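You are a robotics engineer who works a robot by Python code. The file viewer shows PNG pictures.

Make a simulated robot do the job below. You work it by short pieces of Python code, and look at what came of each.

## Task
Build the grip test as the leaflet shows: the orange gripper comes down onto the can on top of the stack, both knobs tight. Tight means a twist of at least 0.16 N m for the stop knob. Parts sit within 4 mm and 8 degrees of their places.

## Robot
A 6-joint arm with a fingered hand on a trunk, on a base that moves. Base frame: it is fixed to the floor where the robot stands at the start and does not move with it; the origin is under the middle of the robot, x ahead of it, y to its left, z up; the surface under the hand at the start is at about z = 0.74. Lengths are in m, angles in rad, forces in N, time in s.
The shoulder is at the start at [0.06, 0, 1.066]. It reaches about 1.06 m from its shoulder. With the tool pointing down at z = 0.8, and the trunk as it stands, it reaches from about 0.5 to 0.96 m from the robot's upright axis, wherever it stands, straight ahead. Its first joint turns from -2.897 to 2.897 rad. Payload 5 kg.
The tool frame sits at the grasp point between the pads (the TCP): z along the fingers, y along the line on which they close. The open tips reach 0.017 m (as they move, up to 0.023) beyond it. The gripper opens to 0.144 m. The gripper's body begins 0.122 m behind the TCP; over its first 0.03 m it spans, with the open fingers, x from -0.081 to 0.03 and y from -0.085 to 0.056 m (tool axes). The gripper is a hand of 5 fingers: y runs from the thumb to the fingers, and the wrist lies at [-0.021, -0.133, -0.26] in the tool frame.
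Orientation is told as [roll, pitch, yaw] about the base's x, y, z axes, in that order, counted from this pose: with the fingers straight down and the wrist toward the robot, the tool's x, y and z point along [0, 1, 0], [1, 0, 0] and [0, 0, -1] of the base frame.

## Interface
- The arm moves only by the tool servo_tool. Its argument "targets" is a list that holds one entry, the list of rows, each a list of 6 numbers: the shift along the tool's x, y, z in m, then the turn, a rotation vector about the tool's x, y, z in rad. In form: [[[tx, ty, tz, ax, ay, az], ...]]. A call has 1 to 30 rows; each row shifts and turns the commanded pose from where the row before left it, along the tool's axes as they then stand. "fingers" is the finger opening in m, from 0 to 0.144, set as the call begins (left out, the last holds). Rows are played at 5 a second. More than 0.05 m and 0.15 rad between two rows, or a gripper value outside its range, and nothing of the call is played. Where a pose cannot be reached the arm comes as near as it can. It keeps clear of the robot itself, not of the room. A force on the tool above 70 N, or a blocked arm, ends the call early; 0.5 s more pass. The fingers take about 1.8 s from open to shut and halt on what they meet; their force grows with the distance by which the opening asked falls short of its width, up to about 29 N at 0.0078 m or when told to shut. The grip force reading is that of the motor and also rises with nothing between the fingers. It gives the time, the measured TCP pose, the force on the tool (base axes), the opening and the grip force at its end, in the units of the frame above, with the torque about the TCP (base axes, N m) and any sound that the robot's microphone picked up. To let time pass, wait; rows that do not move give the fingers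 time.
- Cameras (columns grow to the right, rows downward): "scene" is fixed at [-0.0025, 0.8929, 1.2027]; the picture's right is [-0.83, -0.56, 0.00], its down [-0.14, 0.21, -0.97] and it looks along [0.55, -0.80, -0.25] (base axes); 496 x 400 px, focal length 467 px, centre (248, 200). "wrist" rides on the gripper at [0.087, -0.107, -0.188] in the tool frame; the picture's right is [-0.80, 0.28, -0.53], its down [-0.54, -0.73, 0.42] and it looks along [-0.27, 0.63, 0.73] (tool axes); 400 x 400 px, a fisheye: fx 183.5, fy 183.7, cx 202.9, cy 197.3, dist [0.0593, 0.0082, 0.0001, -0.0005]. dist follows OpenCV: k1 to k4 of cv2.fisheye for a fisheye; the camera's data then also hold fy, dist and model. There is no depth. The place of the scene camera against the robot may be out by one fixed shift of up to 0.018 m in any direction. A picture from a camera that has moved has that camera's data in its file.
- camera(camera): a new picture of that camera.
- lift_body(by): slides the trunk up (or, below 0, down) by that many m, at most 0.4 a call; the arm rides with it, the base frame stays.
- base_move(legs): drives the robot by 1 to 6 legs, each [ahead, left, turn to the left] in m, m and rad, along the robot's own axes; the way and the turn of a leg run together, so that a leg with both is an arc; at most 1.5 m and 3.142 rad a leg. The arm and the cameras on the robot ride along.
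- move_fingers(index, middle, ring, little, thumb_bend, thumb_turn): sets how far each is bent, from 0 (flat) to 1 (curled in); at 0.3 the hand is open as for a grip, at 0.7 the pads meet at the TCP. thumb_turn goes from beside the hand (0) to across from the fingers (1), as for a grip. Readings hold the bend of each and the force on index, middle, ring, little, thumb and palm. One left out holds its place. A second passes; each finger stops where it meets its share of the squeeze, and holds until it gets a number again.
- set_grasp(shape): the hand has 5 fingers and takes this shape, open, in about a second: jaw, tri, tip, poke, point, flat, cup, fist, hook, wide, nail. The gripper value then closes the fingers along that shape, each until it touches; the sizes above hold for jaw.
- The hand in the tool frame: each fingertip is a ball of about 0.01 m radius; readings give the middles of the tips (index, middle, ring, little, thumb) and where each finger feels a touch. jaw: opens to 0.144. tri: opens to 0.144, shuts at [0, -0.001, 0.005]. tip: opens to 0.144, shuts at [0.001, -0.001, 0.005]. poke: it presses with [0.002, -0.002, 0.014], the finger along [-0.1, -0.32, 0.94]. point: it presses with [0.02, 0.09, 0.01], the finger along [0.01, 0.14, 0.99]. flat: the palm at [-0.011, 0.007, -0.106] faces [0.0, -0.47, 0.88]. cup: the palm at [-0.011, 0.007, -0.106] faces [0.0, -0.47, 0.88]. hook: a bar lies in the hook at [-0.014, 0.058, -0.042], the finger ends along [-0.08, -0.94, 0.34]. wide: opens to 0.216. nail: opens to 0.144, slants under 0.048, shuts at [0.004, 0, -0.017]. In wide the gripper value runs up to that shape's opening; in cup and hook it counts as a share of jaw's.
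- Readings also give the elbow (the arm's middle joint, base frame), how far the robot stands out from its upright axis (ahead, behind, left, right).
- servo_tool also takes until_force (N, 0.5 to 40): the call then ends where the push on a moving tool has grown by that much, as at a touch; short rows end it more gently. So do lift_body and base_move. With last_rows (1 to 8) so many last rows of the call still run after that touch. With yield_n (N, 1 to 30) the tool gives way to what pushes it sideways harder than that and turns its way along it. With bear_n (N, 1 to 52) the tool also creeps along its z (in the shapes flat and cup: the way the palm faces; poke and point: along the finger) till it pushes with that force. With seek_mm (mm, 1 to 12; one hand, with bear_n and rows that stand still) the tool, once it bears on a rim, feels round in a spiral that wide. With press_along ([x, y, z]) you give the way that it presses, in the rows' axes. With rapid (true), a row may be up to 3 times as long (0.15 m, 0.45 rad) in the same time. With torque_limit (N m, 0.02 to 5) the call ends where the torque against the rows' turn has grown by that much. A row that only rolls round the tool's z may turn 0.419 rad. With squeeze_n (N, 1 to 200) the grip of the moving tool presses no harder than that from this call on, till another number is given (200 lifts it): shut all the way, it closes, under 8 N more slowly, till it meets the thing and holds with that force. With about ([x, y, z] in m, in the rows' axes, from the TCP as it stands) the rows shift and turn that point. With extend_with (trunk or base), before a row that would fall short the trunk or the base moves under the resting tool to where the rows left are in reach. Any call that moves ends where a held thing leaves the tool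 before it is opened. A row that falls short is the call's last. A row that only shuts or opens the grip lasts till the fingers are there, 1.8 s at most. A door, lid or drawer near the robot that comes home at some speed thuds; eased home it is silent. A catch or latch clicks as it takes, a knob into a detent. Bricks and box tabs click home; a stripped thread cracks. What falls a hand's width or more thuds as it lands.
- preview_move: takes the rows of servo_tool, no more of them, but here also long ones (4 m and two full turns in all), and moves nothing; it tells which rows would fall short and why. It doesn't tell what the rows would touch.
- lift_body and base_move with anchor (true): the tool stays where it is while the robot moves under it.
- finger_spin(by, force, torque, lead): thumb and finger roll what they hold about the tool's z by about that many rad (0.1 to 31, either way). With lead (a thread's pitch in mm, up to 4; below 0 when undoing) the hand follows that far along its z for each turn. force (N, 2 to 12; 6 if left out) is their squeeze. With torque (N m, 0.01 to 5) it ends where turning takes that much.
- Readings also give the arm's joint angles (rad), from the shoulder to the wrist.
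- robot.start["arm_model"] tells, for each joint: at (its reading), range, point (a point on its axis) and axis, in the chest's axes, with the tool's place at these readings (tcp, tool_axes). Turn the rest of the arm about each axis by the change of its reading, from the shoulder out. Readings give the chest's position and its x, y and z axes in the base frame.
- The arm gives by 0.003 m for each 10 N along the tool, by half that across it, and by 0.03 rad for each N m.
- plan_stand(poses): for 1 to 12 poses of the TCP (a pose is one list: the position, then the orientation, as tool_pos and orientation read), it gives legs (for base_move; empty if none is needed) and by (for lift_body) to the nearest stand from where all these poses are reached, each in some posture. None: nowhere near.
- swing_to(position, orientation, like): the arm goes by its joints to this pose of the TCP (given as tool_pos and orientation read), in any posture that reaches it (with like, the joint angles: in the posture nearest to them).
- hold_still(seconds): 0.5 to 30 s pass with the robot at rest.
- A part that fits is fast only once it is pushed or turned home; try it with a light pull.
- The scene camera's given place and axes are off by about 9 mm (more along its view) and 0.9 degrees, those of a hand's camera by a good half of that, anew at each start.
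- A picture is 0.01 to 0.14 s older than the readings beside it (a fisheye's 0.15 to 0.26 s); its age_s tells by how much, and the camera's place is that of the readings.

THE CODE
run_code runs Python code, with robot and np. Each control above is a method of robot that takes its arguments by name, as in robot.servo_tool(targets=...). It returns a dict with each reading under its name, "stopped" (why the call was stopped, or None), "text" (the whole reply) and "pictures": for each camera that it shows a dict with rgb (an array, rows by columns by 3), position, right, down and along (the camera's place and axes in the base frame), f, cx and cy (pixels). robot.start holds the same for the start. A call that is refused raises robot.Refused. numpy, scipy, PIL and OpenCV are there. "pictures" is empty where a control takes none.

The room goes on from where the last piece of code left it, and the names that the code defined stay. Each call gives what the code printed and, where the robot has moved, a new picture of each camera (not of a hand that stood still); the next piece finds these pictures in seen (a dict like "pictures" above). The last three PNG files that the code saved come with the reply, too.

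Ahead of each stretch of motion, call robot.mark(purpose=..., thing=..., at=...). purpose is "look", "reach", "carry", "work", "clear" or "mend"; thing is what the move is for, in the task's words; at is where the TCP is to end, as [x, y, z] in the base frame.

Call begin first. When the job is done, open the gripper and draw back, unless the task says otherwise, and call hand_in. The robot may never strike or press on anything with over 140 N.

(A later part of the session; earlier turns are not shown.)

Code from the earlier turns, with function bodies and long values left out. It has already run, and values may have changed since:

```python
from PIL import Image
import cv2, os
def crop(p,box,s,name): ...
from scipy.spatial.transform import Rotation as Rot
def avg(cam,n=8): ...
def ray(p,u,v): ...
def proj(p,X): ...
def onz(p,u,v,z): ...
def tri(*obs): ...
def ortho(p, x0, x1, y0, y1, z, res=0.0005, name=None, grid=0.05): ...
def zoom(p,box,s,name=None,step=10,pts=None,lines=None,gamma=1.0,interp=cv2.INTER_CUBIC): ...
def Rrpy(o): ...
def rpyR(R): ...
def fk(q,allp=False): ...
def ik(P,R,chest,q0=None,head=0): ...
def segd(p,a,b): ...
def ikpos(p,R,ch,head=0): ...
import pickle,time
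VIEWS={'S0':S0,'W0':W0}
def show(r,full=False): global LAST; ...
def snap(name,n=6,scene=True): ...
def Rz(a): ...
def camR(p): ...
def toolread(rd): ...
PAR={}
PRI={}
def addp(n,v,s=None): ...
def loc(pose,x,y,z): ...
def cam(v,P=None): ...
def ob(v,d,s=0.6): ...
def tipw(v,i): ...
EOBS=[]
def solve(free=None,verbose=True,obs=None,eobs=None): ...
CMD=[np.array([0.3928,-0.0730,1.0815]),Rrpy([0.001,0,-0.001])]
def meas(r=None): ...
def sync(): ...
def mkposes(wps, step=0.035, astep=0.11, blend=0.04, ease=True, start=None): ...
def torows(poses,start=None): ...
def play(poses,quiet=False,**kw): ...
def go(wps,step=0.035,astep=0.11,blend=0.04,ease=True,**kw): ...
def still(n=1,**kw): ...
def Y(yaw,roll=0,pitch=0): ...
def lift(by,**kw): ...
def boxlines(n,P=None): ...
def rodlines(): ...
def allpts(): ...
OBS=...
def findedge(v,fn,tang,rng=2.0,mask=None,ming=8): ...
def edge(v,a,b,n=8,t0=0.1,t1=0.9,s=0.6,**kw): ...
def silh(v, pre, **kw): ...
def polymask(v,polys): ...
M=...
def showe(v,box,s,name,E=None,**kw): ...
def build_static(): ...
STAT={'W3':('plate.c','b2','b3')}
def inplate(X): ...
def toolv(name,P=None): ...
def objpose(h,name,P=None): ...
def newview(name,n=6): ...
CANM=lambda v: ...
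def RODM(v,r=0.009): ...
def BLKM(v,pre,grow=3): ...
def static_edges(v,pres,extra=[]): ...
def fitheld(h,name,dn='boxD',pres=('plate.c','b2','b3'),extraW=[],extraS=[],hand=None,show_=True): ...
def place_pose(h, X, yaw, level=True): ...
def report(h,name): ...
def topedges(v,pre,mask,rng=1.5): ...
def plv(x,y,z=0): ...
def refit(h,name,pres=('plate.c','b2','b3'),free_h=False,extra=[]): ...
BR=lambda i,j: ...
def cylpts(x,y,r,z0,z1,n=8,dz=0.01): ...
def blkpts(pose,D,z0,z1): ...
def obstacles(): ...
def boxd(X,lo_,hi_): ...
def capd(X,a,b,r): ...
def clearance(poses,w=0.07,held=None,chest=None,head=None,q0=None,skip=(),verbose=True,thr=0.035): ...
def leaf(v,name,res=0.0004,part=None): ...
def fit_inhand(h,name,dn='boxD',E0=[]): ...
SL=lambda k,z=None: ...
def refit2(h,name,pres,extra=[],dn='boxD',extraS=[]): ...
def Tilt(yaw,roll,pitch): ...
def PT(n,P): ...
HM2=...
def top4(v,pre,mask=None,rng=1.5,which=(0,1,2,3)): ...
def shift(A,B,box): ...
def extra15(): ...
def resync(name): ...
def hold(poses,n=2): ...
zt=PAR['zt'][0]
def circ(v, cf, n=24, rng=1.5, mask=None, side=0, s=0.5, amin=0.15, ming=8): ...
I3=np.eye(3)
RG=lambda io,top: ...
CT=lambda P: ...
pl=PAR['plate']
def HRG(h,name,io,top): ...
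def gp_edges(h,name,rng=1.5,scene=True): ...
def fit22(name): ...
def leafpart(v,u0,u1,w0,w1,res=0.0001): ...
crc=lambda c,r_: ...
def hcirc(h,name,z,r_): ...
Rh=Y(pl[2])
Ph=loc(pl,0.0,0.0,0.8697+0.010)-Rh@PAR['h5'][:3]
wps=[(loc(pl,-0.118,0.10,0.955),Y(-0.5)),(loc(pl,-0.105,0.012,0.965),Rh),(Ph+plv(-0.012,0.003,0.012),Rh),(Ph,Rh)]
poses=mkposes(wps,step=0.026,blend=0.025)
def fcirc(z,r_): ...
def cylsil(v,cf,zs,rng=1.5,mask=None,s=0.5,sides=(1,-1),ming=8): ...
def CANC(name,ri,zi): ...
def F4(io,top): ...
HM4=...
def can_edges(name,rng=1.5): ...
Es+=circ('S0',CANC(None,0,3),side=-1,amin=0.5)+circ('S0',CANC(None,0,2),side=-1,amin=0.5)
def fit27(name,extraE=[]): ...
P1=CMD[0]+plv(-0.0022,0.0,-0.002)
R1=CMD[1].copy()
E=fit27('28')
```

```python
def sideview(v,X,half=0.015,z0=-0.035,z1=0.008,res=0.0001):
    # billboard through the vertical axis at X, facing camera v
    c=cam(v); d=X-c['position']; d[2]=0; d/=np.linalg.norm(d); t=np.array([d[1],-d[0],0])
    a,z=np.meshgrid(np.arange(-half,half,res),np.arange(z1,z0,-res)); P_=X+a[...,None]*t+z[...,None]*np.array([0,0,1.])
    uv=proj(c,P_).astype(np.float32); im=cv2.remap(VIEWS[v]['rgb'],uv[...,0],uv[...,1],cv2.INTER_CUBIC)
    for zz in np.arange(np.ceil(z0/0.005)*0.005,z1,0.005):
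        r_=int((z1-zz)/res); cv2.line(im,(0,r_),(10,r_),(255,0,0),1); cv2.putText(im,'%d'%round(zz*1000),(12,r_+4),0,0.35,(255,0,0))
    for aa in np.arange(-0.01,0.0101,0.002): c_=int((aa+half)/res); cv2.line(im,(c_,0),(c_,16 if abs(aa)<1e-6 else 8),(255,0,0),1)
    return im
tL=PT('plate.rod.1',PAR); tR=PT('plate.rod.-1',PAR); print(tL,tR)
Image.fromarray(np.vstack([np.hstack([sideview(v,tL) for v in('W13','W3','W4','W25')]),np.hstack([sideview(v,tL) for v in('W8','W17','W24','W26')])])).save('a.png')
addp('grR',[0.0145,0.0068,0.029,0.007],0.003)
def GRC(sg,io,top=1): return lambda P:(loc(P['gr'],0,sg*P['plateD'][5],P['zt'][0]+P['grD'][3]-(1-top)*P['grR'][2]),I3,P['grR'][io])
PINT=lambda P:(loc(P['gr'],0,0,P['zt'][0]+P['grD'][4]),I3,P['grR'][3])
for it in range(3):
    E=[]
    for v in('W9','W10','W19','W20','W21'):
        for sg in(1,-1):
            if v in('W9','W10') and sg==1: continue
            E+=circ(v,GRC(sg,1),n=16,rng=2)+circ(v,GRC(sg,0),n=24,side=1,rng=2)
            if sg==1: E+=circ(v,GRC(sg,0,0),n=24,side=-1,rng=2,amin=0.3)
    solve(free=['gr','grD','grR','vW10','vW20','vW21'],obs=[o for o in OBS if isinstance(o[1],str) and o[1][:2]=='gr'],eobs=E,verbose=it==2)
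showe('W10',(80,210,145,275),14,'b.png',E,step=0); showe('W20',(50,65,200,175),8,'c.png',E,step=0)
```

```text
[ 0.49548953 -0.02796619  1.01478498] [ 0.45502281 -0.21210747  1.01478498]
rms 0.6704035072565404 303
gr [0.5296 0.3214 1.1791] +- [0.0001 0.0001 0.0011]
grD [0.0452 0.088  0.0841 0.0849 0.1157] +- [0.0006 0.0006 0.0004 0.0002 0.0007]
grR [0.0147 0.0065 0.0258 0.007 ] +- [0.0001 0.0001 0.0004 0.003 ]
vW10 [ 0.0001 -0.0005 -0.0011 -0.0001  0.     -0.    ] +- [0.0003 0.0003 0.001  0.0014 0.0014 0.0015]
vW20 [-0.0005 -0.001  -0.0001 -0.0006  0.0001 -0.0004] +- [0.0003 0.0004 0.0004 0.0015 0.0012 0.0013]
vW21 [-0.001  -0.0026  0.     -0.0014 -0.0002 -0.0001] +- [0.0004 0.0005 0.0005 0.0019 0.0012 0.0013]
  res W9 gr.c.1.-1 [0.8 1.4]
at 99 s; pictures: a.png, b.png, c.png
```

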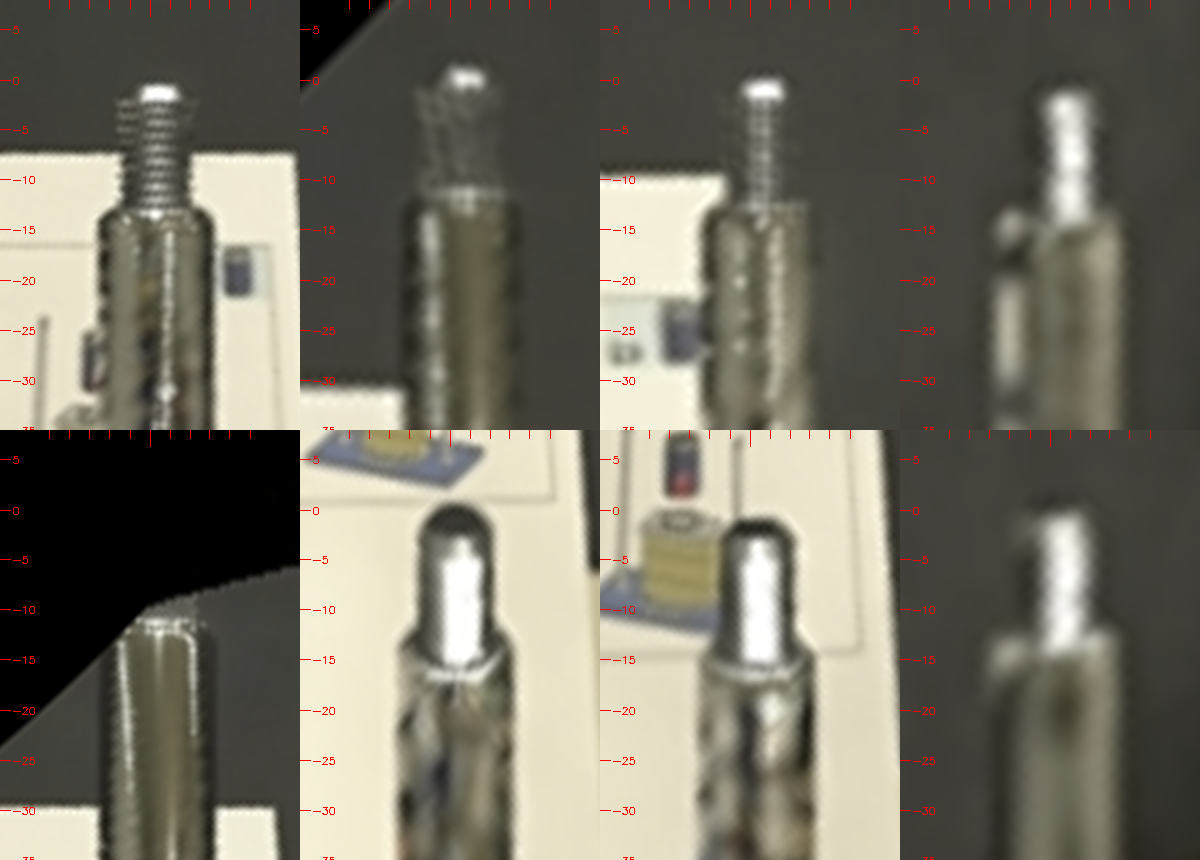

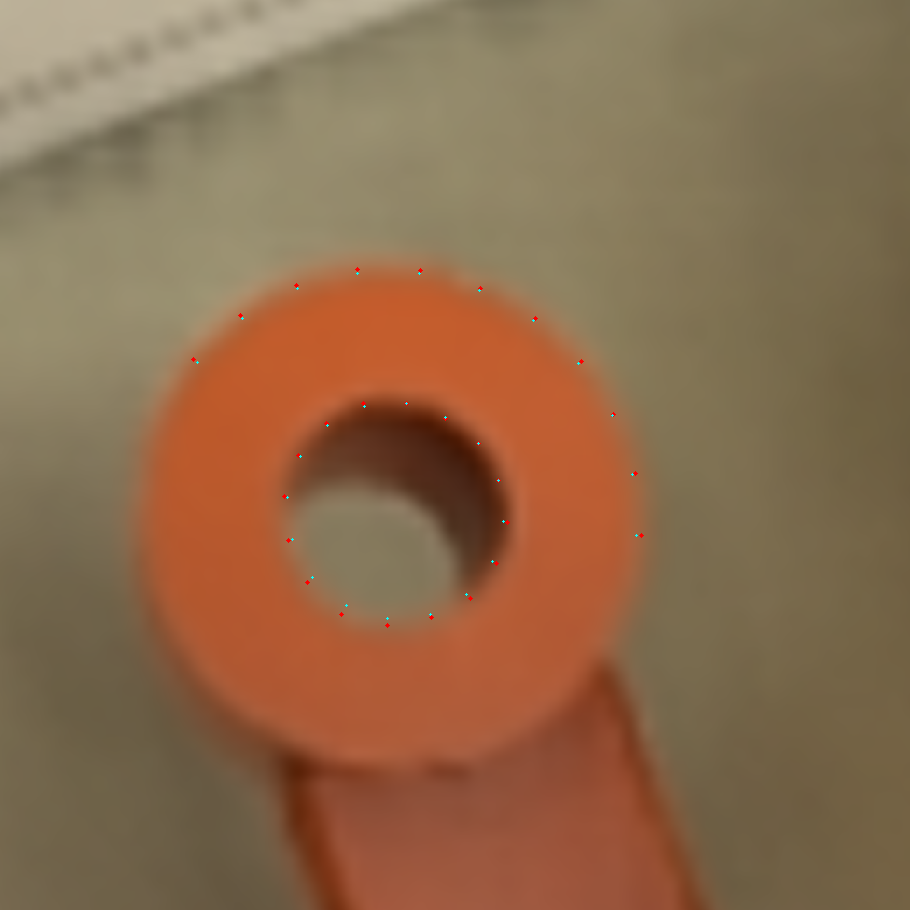

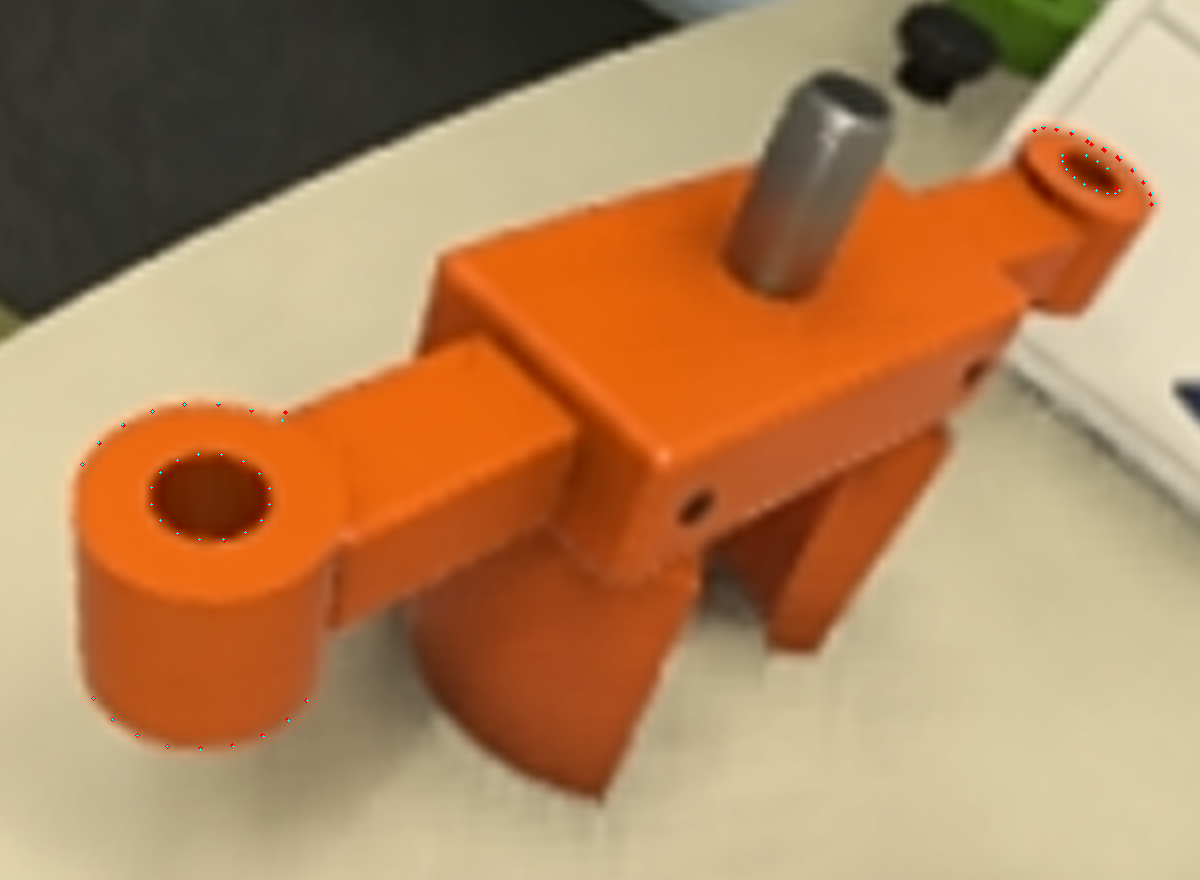

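```python
EXTRA={'can2':cylpts(*PAR['plate'][:2],0.026,0.865,0.952,12)}
g=PAR['gr']; Rg=Y(g[2]); Gg=loc(g,0,0,zt+0.0755)
wps=[(CMD[0]+plv(0,0.003,0.05),CMD[1]),(loc(pl,-0.11,0.015,0.99),Y(pl[2])),(loc(pl,-0.115,0.19,0.975),Y(0.25)),(Gg+[-0.03,-0.03,0.11],Y(0.95)),(Gg+[0,0,0.065],Rg)]
poses=mkposes(wps,step=0.036,astep=0.125,blend=0.03); print(len(poses))
bb,qs=clearance(poses+[(Gg,Rg)],0.075,thr=0.03)
robot.mark(purpose='clear',thing='can',at=(CMD[0]+[0,0,0.05]).tolist())
r=still(1,fingers=0.075)
robot.mark(purpose='reach',thing='orange gripper',at=Gg.tolist())
r=play(hold(poses,2))
newview('29')
def grlines(T):
    # T(x,y,z) -> world; z from jaw bottoms
    D=PAR['grD'];out=[[T(i*D[0]/2,j*D[1]/2,D[2]) for i,j in[(1,1),(1,-1),(-1,-1),(-1,1),(1,1)]]]
    for sg in(1,-1):
        for r_,z in((PAR['grR'][0],D[3]),(PAR['grR'][1],D[3]),(PAR['grR'][0],D[3]-PAR['grR'][2])): out.append([T(r_*np.cos(a),sg*PAR['plateD'][5]+r_*np.sin(a),z) for a in np.linspace(0,2*np.pi,17)])
    return out
zoom(cam('W29'),(110,160,290,310),6,'a.png',lines=grlines(lambda x,y,z:loc(PAR['gr'],x,y,zt+z)))
zoom(cam('S29'),(280,140,370,275),9,'b.png',step=0)
```

```text
21
clear: [((0.0, 0), ('can2', 'tips')), ((0.0, 21), ('gr', 'fing')), ((0.0, 21), ('gr', 'tips')), ((0.008, 0), ('rodR', 'palm')), ((0.011, 0), ('can2', 'fing')), ((0.019, 21), ('gr', 'palm'))]
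q min [-0.16 -0.27  0.    1.38 -0.07  0.94 -1.66  0.  ] max [ 0.488  0.444  0.     1.916  0.372  1.265 -0.596  0.   ] max dq [0.06 0.09 0.   0.11 0.1  0.14 0.11 0.  ]
t 101.0 pos [0.4773, -0.1209, 0.9292] ori [0.006, 0.0, -0.215] F [0.0, 0.5, -0.2] T [0.01, 0.0, 0.01] w 0.0748 gf 0.1 stopped None
   q [0.468, 0.065, 0.0, 1.7, -0.005, 0.887, -0.6] chest [-0.1391, 0.0989, 0.8808] ff [0.0, 0.0, 0.1, 0.0, 0.1, 0.0]
   err mm [ 0.3 -0.7  0.2] rot [-0.    -0.002  0.   ] rows 1
   >> ['mean force: [-0.06, -0.02, -0.08]', "joints allow a turn about the tool's z of: [2.269, -1.745]"]
t 106.3 pos [0.5317, 0.321, 0.8813] ori [-0.003, 0.004, 1.182] F [0.2, -0.5, 0.0] T [0.0, -0.02, 0.03] w 0.0748 gf 0.1 stopped None
   q [-0.157, 0.407, 0.0, 1.375, 0.269, 1.269, -1.6] chest [-0.1387, 0.1006, 0.8793] ff [0.1, 0.1, 0.1, 0.0, 0.1, 0.1]
   err mm [ 2.1 -0.4 -0.1] rot [-0.005 -0.001  0.003] rows 23
   >> ['mean force: [-0.02, 0.2, -0.1]', "joints allow a turn about the tool's z of: [2.793, -1.047]"]
wrist noise 3.492924988666416
scene noise 0.40653477822580647
at 106 s; pictures: scene, wrist, a.png, b.png
```

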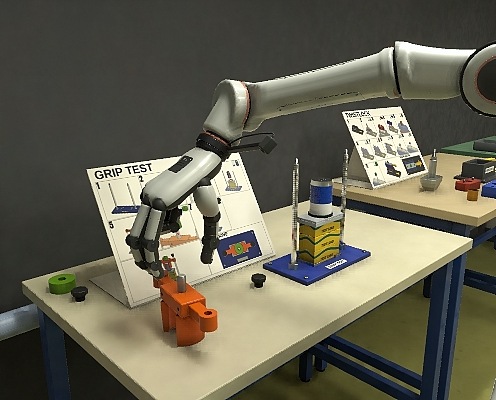

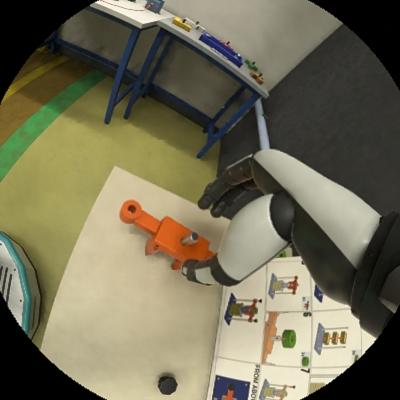

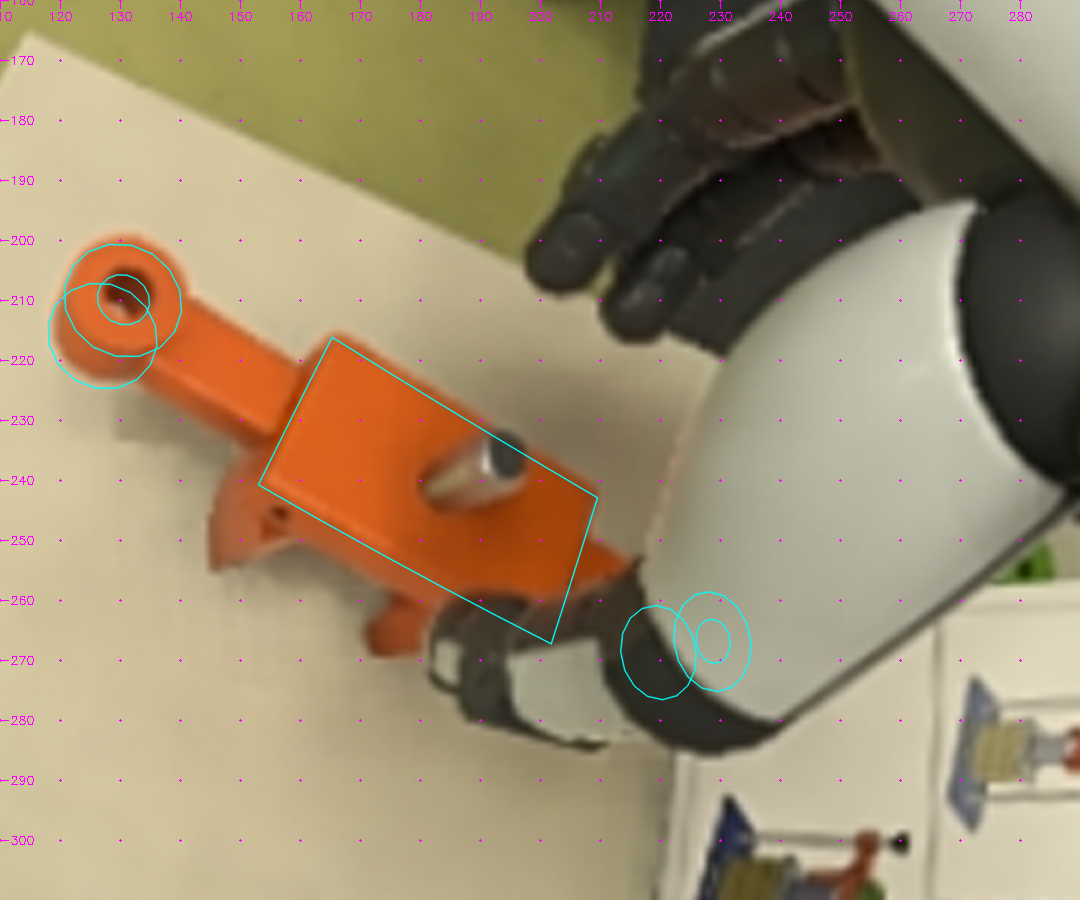

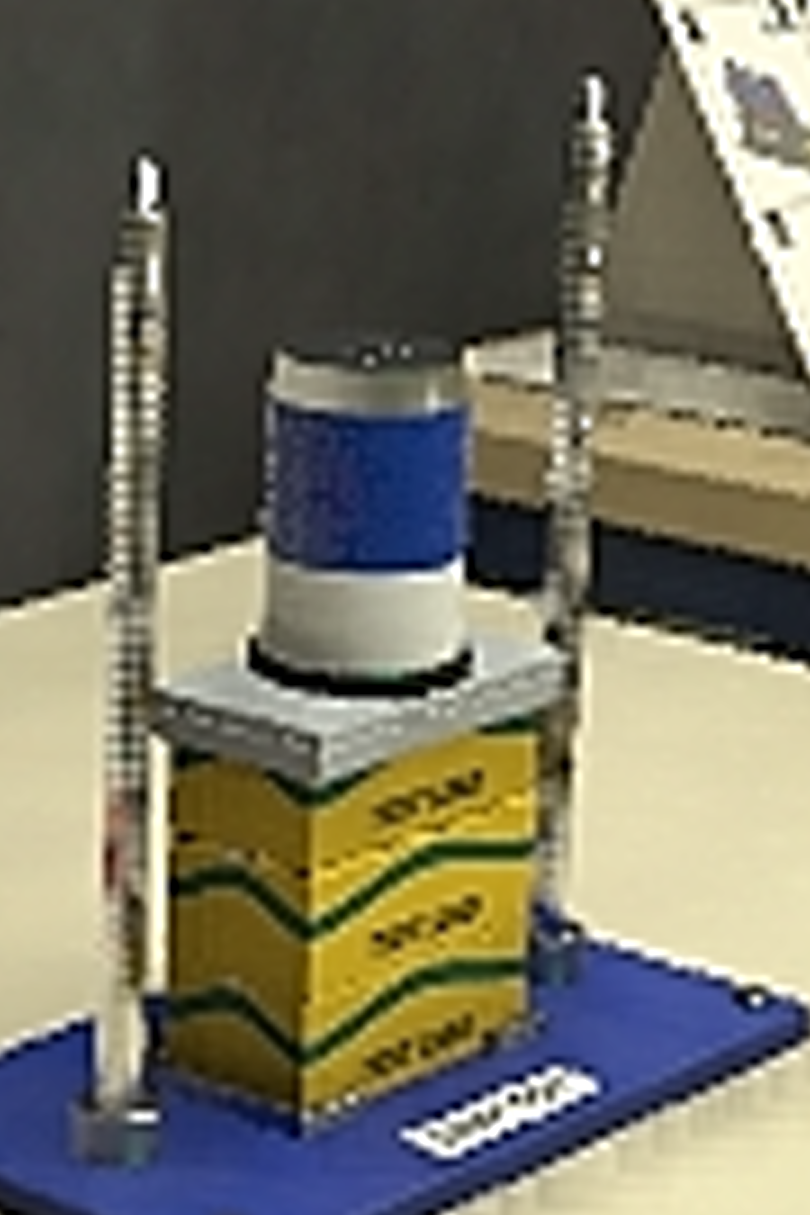

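```python
ob('W29',{'gr.h.1':(131.5,208.5),'gr.c.1.1':(166.3,215),'gr.c.-1.1':(153.3,239.5),'gr.pin':(194.7,235.5),'k1':(167.5,384.3)},0.7)
def gr_static():
    E=[]
    for v in('W9','W10','W19','W20','W21','W29','W25','W26'):
        for sg in(1,-1):
            if (v in('W9','W10','W25','W26') and sg==1) or (v=='W29' and sg==-1): continue
            E+=circ(v,GRC(sg,1),n=12,rng=2)+circ(v,GRC(sg,0),n=16,side=1,rng=2)
            if sg==1: E+=circ(v,GRC(sg,0,0),n=16,side=-1,rng=2,amin=0.3)
    for sg in(1,-1): E+=circ('S0',GRC(sg,1),n=8,rng=1.2)
    return E
solve(free=['vW29'],obs=[o for o in OBS if o[0]=='W29'],eobs=[],verbose=False)
for v in('W25','W26'):
    M[v]=polymask(v,[HM2,HM4]+RODM(v)+BLKM(v,'f4@gpD')+BLKM(v,'s2@boxD')+[[(160,222),(210,222),(210,270),(160,270)]]); STAT[v]=('plate.c',)
for v in('W13','W17','W24','W27'):
    M[v]=polymask(v,[HM4]+RODM(v)+(CANM(v) if v!='W27' else [])+BLKM(v,'f4@gpD',6)+BLKM(v,'s2@boxD',6)); STAT[v]=('plate.c',)
for v in('W10','W19','W20','W21'): PRI['v'+v]=(np.zeros(6),np.r_[[0.001]*3,[0.002]*3])
t0=time.time()
FREE=[k for k in PAR if k not in('h1','h2','h3','h4','h5','br','s1','s3','f4','ring','canR','canF','vW11','vW12','vW14','vW16','vW18','vW22','vW23','vW28')]
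EOBS[:]=build_static()+extra15()+gr_static(); solve(free=FREE,verbose=True)
print(time.time()-t0)
```

```text
rms 0.5180456755976477 2010
dW [-0.0027  0.0011 -0.0125 -0.0024  0.0043  0.0007] +- [0.0007 0.0006 0.0009 0.0014 0.0013 0.0014]
dS [-0.0068  0.0024  0.0146 -0.0095  0.008   0.0041] +- [0.0021 0.0017 0.0019 0.0014 0.002  0.0012]
zt [0.741] +- [0.001]
plate [ 0.4744 -0.1192 -0.2182] +- [0.0006 0.0006 0.0019]
plateD [0.1391 0.2584 0.0102 0.056  0.1167 0.0946 0.2742] +- [0.0004 0.0005 0.0004 0.0004 0.0004 0.0002 0.0007]
boxD [0.0488 0.0993 0.0347] +- [0.0001 0.0003 0.0002]
b1 [ 0.3482 -0.0693 -0.3972] +- [0.0006 0.0007 0.0052]
b2 [ 0.6239 -0.1845  0.0617] +- [0.0008 0.0007 0.0058]
b3 [ 0.5516  0.1763 -1.2221] +- [0.0006 0.0006 0.0028]
gp [ 0.4321  0.1819 -0.1854] +- [0.0006 0.0006 0.004 ]
gpD [0.0591 0.1082 0.0121] +- [0.0005 0.0005 0.0005]
can [0.3765 0.0494 0.0853] +- [0.0008 0.0008 0.0012]
k1 [0.5251 0.0789] +- [0.0011 0.0008]
kH [0.0211] +- [0.0012]
gr [0.5298 0.3231 1.1766] +- [0.0006 0.0006 0.0022]
grD [0.0453 0.0881 0.0844 0.0854 0.1163] +- [0.0005 0.0006 0.0005 0.0004 0.0008]
lBR [ 0.583  -0.0935  0.7457] +- [0.0015 0.0014 0.002 ]
lTR [ 0.7272 -0.1287  1.0063] +- [0.002  0.0014 0.0014]
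lTL [0.8244 0.2785 1.0063] +- [0.0019 0.0016 0.0015]
lBL [0.6787 0.3116 0.7431] +- [0.0011 0.001  0.0016]
vW0 [-0.0002 -0.0004 -0.0005 -0.0012  0.0011 -0.0004] +- [0.0006 0.0006 0.0006 0.0011 0.0012 0.001 ]
vW1 [-0.0028  0.0002  0.0024 -0.0051 -0.0009 -0.0007] +- [0.0012 0.0012 0.001  0.0021 0.0022 0.0014]
vW2 [-0.0009 -0.0012  0.001   0.0008  0.0006 -0.0009] +- [0.0007 0.0008 0.0008 0.0017 0.002  0.0013]
vW3 [-0.0001  0.0001 -0.0004  0.0001  0.0005  0.0013] +- [0.0004 0.0005 0.0005 0.001  0.0012 0.0012]
vW4 [ 0.0003  0.0007  0.0007 -0.0013 -0.001  -0.0008] +- [0.0007 0.0008 0.0008 0.0018 0.0025 0.0016]
f1 [ 0.3786 -0.0807  0.7408 -0.0127 -0.0016 -0.3576] +- [0.001  0.0015 0.0016 0.0189 0.0243 0.0108]
vW5 [ 0.0002  0.0001  0.0007  0.0017 -0.0002 -0.0024] +- [0.0007 0.0009 0.0009 0.0019 0.0025 0.0019]
vW6 [-0.0005 -0.0005 -0.0003  0.0005 -0.0002  0.0019] +- [0.0006 0.0007 0.0006 0.0018 0.0024 0.0013]
vW7 [-0.0002  0.0008  0.0009  0.0023 -0.0001 -0.0001] +- [0.0006 0.0007 0.0006 0.0018 0.0024 0.0013]
vW8 [ 0.001  -0.0002 -0.0009  0.0004  0.0002  0.0017] +- [0.0006 0.0006 0.0006 0.0017 0.0024 0.0013]
vW9 [-0.0001  0.0005 -0.0007  0.0005  0.     -0.0003] +- [0.0009 0.0008 0.0007 0.0024 0.0025 0.002 ]
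vW10 [-0.     -0.0004 -0.0022 -0.      0.0001 -0.    ] +- [0.0007 0.0007 0.0016 0.0019 0.0019 0.002 ]
vW13 [ 0.      0.0005  0.0001  0.0004 -0.0001  0.0007] +- [0.0005 0.0005 0.0006 0.0014 0.0013 0.0014]
s2 [ 4.727e-01 -1.183e-01  7.888e-01 -4.000e-04  2.000e-04 -2.152e-01] +- [0.0006 0.0007 0.001  0.0027 0.0029 0.0044]
vW15 [ 0.0003  0.0001 -0.0006 -0.0001 -0.0009 -0.0004] +- [0.0005 0.0005 0.0005 0.0013 0.0014 0.0012]
vW17 [-0.0001 -0.0001  0.0001 -0.0002  0.0001  0.0001] +- [0.0005 0.0005 0.0006 0.0013 0.0013 0.0014]
vW19 [ 0.0011 -0.0002  0.0003  0.0009 -0.0001 -0.0021] +- [0.0006 0.0006 0.0006 0.0019 0.0016 0.0018]
vW20 [-0.0003 -0.0003 -0.     -0.0002  0.0002 -0.0007] +- [0.0006 0.0006 0.0006 0.0019 0.0016 0.0017]
vW21 [-0.0006 -0.0018  0.0001 -0.0013 -0.0003 -0.0006] +- [0.0006 0.0007 0.0007 0.0022 0.0017 0.0017]
vW24 [ 0.0008  0.0003  0.0002  0.0003 -0.0011  0.0002] +- [0.0006 0.0005 0.0006 0.0013 0.0015 0.0014]
vW25 [-0.0002  0.0014  0.0005  0.0013 -0.0004  0.0007] +- [0.0005 0.0007 0.0005 0.0015 0.0013 0.0013]
vW26 [ 0.0001 -0.0001  0.0001 -0.0001 -0.0002 -0.0002] +- [0.0006 0.0005 0.0005 0.0012 0.0013 0.0013]
vW27 [ 0.0002 -0.0002  0.     -0.0004 -0.0003  0.0002] +- [0.0005 0.0005 0.0006 0.0012 0.0012 0.0014]
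grR [0.0146 0.0064 0.0261 0.007 ] +- [0.0001 0.0001 0.0005 0.003 ]
vW29 [-0.0001 -0.0001  0.0004 -0.0003 -0.     -0.    ] +- [0.0006 0.0006 0.0007 0.0014 0.0014 0.0014]
30.34251093864441
at 106 s; pictures: none, as the robot has not moved
```

```python
resync('29'); zt=PAR['zt'][0]; pl=PAR['plate']; g=PAR['gr']; Rg=Y(g[2]); Gg=loc(g,0.001,0,zt+0.0755)
r=go([(Gg,Rg)],step=0.018)
r=still(5,fingers=0.0,squeeze_n=26); print(r['fingertips'])
robot.mark(purpose='carry',thing='orange gripper',at=loc(pl,0,0,0.973).tolist())
r=play(hold(mkposes([(Gg+[0,0,0.06],Rg)],step=0.016),3)); print(r['fingertips'])
newview('30')
addp('h6',[0,-0.001,0.0755,0,0,0],np.r_[0.003,0.002,0.003,0.04,0.04,0.04])
def TH(name,h='h6',P=None):
    o,R=objpose(h,name,P); return lambda x,y,z:o+R@np.array([x,y,z])
zoom(cam('W30'),(110,160,290,310),6,'a.png',lines=grlines(TH('30')))
zoom(cam('S30'),(130,210,240,330),9,'b.png',lines=grlines(TH('30')))
```

```text
t 108.0 pos [0.5289, 0.3253, 0.8164] ori [0.0, 0.004, 1.174] F [0.2, -0.5, -0.6] T [0.0, 0.0, 0.0] w 0.0748 gf 0.1 stopped None
   q [-0.162, 0.44, 0.0, 1.485, 0.367, 1.121, -1.641] chest [-0.1387, 0.1006, 0.8793] ff [0.1, 0.1, 0.0, 0.1, 0.1, 0.0]
   err mm [-1.3  1.3 -0.1] rot [-0.004  0.002 -0.003] rows 5
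   >> ["joints allow a turn about the tool's z of: [0.698, -1.047]"]
t 110.3 pos [0.5289, 0.3254, 0.8164] ori [0.0, 0.002, 1.174] F [-0.2, 1.2, -0.1] T [0.1, -0.05, -0.02] w 0.0398 gf 25.6 stopped None
   q [-0.162, 0.438, 0.0, 1.487, 0.37, 1.119, -1.642] chest [-0.1387, 0.1006, 0.8793] ff [12.8, 12.3, 0.0, 0.0, 24.7, 0.0]
   err mm [-1.3  1.4 -0.1] rot [-0.002  0.001 -0.003] rows 5
   >> ['mean force: [-0.03, 0.26, -0.11]', 'touch: [[0.0116, 0.0207, 0.0063], [-0.0126, 0.0208, 0.0048], -, -, [0.0001, -0.0268, 0.0039]]', "joints allow a turn about the tool's z of: [0.698, -1.047]"]
[[0.0119, 0.0285, 0.0058], [-0.0131, 0.0287, 0.0051], [-0.035, -0.0092, -0.09], [-0.051, -0.009, -0.0987], [-0.0002, -0.0349, 0.0048]]
t 112.0 pos [0.5297, 0.3228, 0.876] ori [0.0, 0.004, 1.174] F [-0.9, 0.0, -2.4] T [0.01, -0.04, 0.03] w 0.0398 gf 26.6 stopped None
   q [-0.162, 0.405, 0.0, 1.389, 0.276, 1.248, -1.59] chest [-0.1385, 0.1006, 0.8793] ff [13.0, 11.7, 0.0, 0.0, 24.6, 0.0]
   err mm [-0.5 -1.2 -0.5] rot [-0.004  0.002 -0.003] rows 8
   >> ['mean force: [-0.01, -0.55, -3.19]', 'touch: [[0.0117, 0.0211, 0.0067], [-0.0126, 0.0214, 0.0052], -, -, [0.0, -0.0272, 0.0039]]', "joints allow a turn about the tool's z of: [2.967, -1.047]"]
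[[0.0119, 0.0285, 0.0058], [-0.0131, 0.0287, 0.0051], [-0.0351, -0.0065, -0.0934], [-0.0518, -0.0077, -0.0999], [-0.0002, -0.0349, 0.0048]]
wrist noise 3.9051422971277807
scene noise 0.40811491935483873
at 112 s; pictures: scene, wrist, a.png, b.png
```

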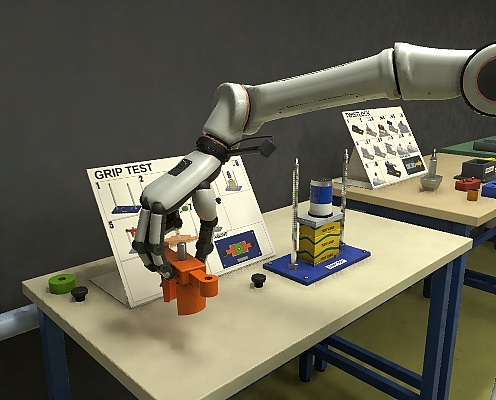

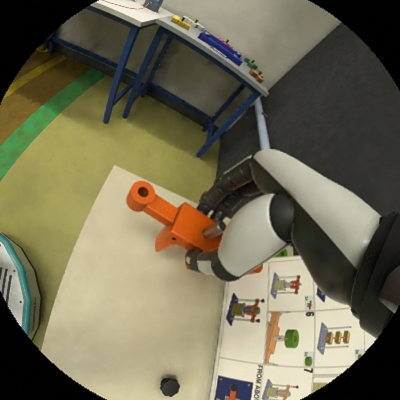

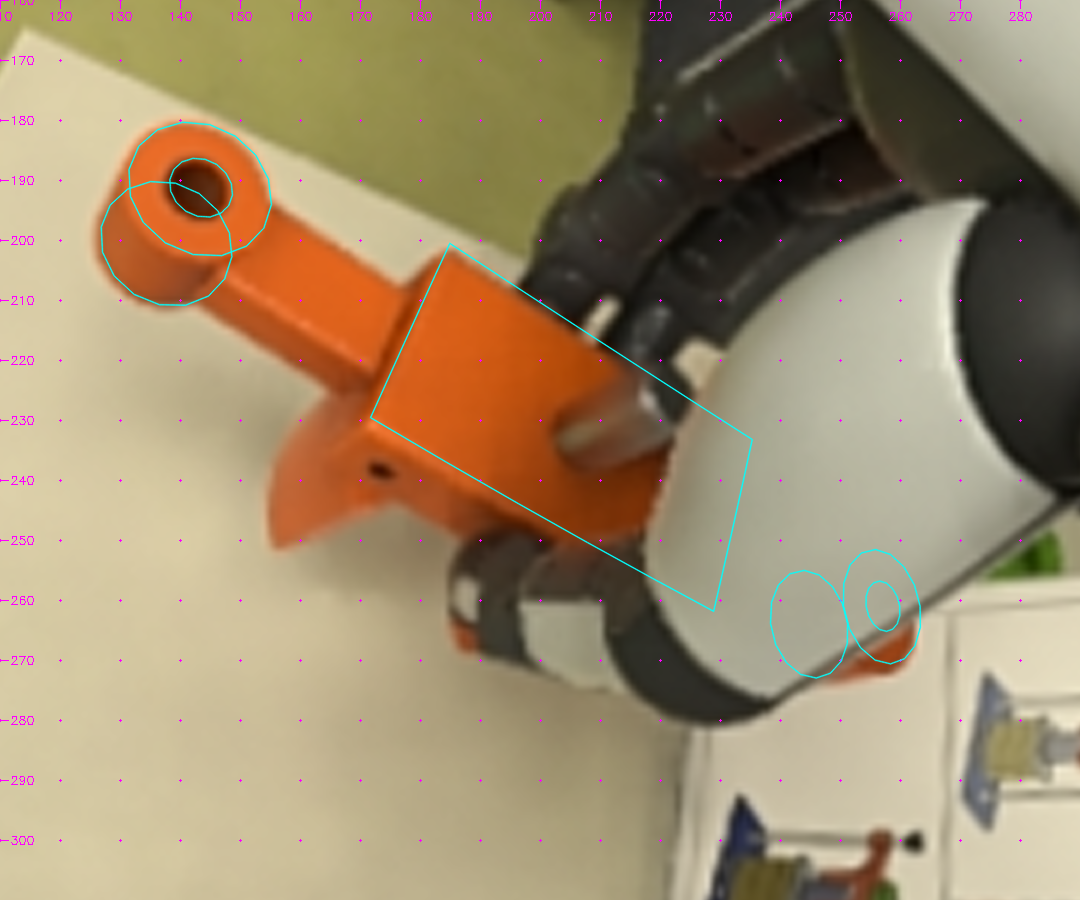

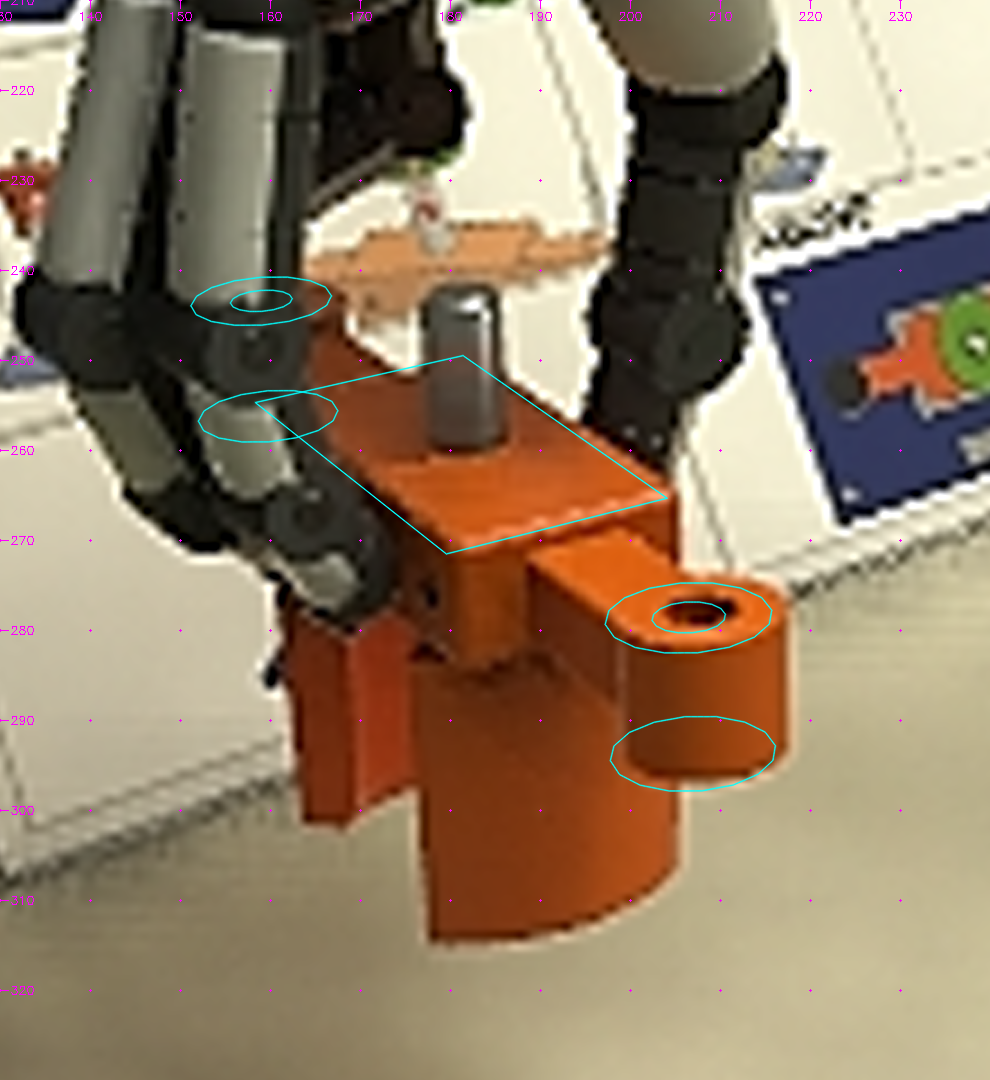

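```python
def HGC(name,sg,io,top=1):
    def cf(P):
        o,R=objpose('h6',name,P); return o+R@[0,sg*P['plateD'][5],P['grD'][3]-(1-top)*P['grR'][2]],R,P['grR'][io]
    return cf
def HGP(name,i,j):
    def f(P):
        o,R=objpose('h6',name,P); D=P['grD']; return o+R@[i*D[0]/2,j*D[1]/2,D[2]]
    return f
HM5=[(250,145),(400,145),(400,400),(300,300),(268,258),(240,279),(205,292),(181,278),(181,246),(213,246),(219,232),(222,218),(212,220),(195,210),(200,185),(222,162)]
def gr_edges(name,rng=2,scene=()):
    W='W'+name;S='S'+name;m=polymask(W,[HM5])
    E=circ(W,HGC(name,1,1),n=16,rng=rng)+circ(W,HGC(name,1,0),n=24,side=1,rng=rng,amin=0.0)+circ(W,HGC(name,1,0,0),n=24,side=-1,rng=rng,amin=0.2)
    E+=edge(W,HGP(name,1,1),HGP(name,1,-1),n=8,t0=0.03,t1=0.25,mask=m,rng=rng)
    E+=cylsil(W,HGC(name,-1,0,0),np.linspace(0.003,0.023,6),mask=m,rng=rng)
    for sg in scene:
        E+=cylsil(S,HGC(name,sg,0,0),np.linspace(0.004,0.022,5),rng=rng)+circ(S,HGC(name,sg,0,0),n=16,side=-1,amin=0.4,rng=rng)
    return E
PAR['h6'][1]=-0.003; PRI['h6'][0][1]=-0.003
for it in range(3):
    E30=gr_edges('30',scene=(1,))+circ('S30',HGC('30',1,1),n=8); solve(free=['h6','vW30'],obs=[],eobs=E30,verbose=it==2)
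showe('W30',(110,160,290,310),6,'a.png',E30,step=0); showe('S30',(170,250,240,320),12,'b.png',E30,step=0)
resync('30'); GONE=['b2','b3','gp','can','gr']
tz=PT('plate.rod.1',PAR)[2]
Ph,Rh=place_pose('h6',loc(pl,0,-0.0003,tz+0.007-0.0593),pl[2]); print(Ph,rpyR(Rh))
wps=[(np.array([0.52,0.28,1.02]),Y(0.95)),(np.array([0.49,0.08,1.115]),Y(0.15)),(Ph+[0,0.01,0.078],Rh),(Ph,Rh)]
poses=mkposes(wps,step=0.03,astep=0.1,blend=0.03); print(len(poses))
HG=[([-0.11,-0.019,-0.011],[0.11,0.013,0.017]),([-0.045,-0.033,-0.01],[0.045,0.027,0.076])]
bb,qs=clearance(poses,0.05,held=HG,thr=0.035)
```

```text
rms 0.5235603178238822 85
h6 [ 0.0012 -0.003   0.075  -0.0027  0.0085  0.005 ] +- [0.0007 0.0009 0.0008 0.0125 0.0089 0.0027]
vW30 [-0.0004 -0.0003 -0.0001 -0.0004  0.0004  0.0001] +- [0.0005 0.0007 0.0006 0.0015 0.0015 0.0015]
[ 0.47734849 -0.12071491  1.03789959] [-0.008451    0.00268519 -0.21316459]
26
clear: [((0.005, 25), ('rodL', 'held')), ((0.006, 25), ('rodR', 'held')), ((0.01, 25), ('can2', 'held'))]
q min [-0.15  0.06  0.    1.19 -0.27  1.2  -1.57  0.  ] max [ 0.463  0.388  0.     1.419  0.261  1.445 -0.625  0.   ] max dq [0.04 0.04 0.   0.08 0.04 0.08 0.07 0.  ]
at 112 s; pictures: a.png, b.png
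```

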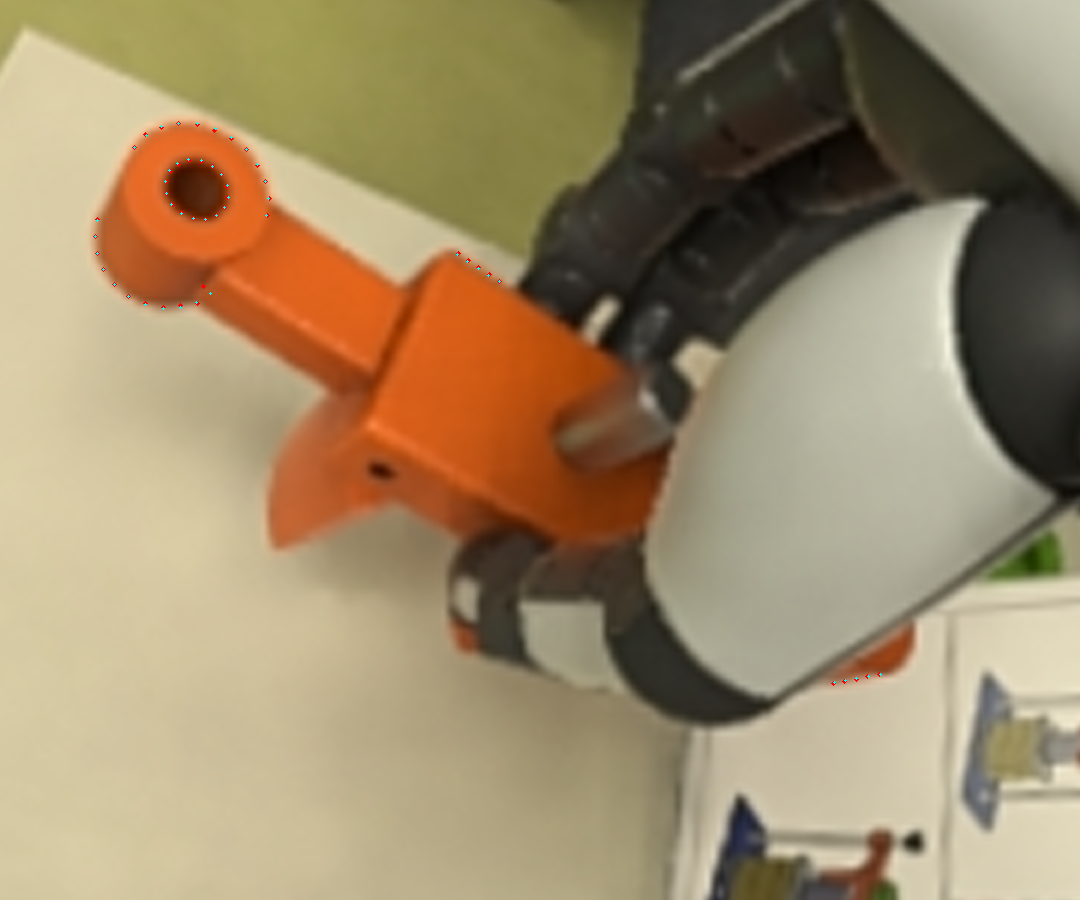

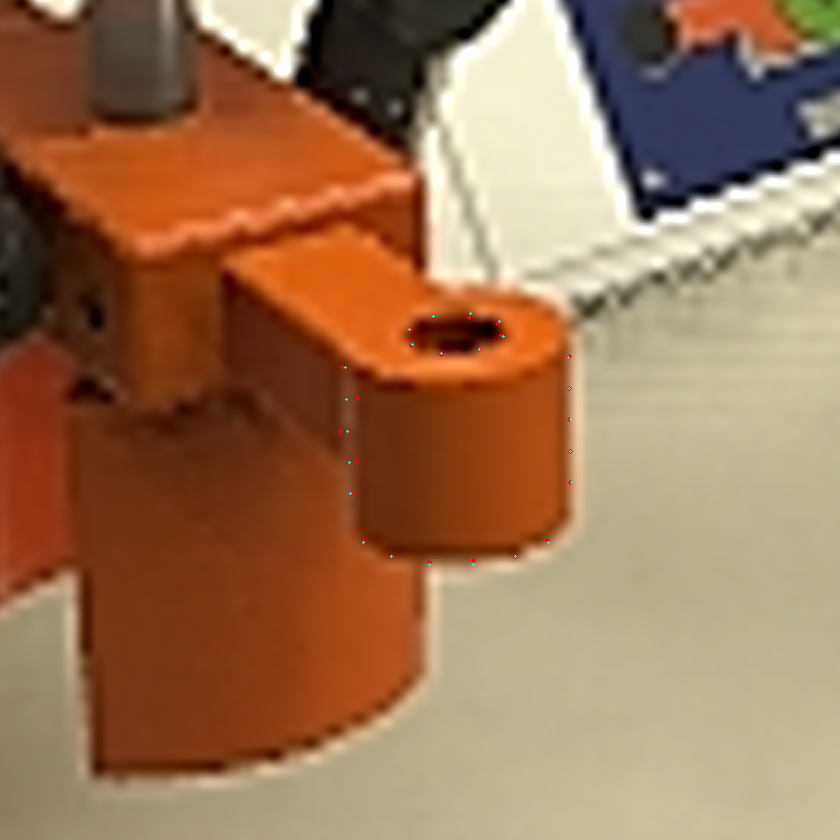

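```python
Ph=Ph+[0,0,0.003]
wps=[(np.array([0.52,0.28,1.02]),Y(0.95)),(np.array([0.49,0.08,1.115]),Y(0.15)),(Ph+[0,0.008,0.075],Rh),(Ph,Rh)]
poses=mkposes(wps,step=0.03,astep=0.1,blend=0.03)
r=play(hold(poses,3))
newview('31')
def rodc(sg,z0,z1,r_):
    t=PT('plate.rod.%d'%sg,PAR); return [crc(t+[0,0,z0],r_),crc(t+[0,0,z1],r_)]
RL=lambda:rodc(1,0,-0.013,0.004)+rodc(-1,0,-0.013,0.004)+rodc(1,-0.015,-0.05,0.006)+rodc(-1,-0.015,-0.05,0.006)
zoom(cam('W31'),(90,165,280,310),7,'a.png',lines=grlines(TH('31'))+RL())
zoom(cam('S31'),(280,115,365,195),13,'b.png',lines=grlines(TH('31')))
```

```text
t 118.5 pos [0.4779, -0.1194, 1.0432] ori [-0.014, -0.001, -0.216] F [-0.3, 0.5, -2.7] T [0.02, -0.03, -0.01] w 0.0405 gf 25.4 stopped None
   q [0.456, 0.072, 0.0, 1.414, -0.175, 1.206, -0.616] chest [-0.1383, 0.099, 0.881] ff [12.3, 13.2, 0.0, 0.0, 25.5, 0.0]
   err mm [0.6 1.3 2.3] rot [-0.006 -0.002 -0.003] rows 29
   >> ['mean force: [0.1, 0.13, -3.29]', 'touch: [[0.0123, 0.0202, 0.006], [-0.0124, 0.0208, 0.0059], -, -, [0.0003, -0.0269, 0.0046]]', "joints allow a turn about the tool's z of: [1.92, -1.396]"]
wrist noise 4.076280324690391
scene noise 0.40748655913978493
at 119 s; pictures: scene, wrist, a.png, b.png
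```

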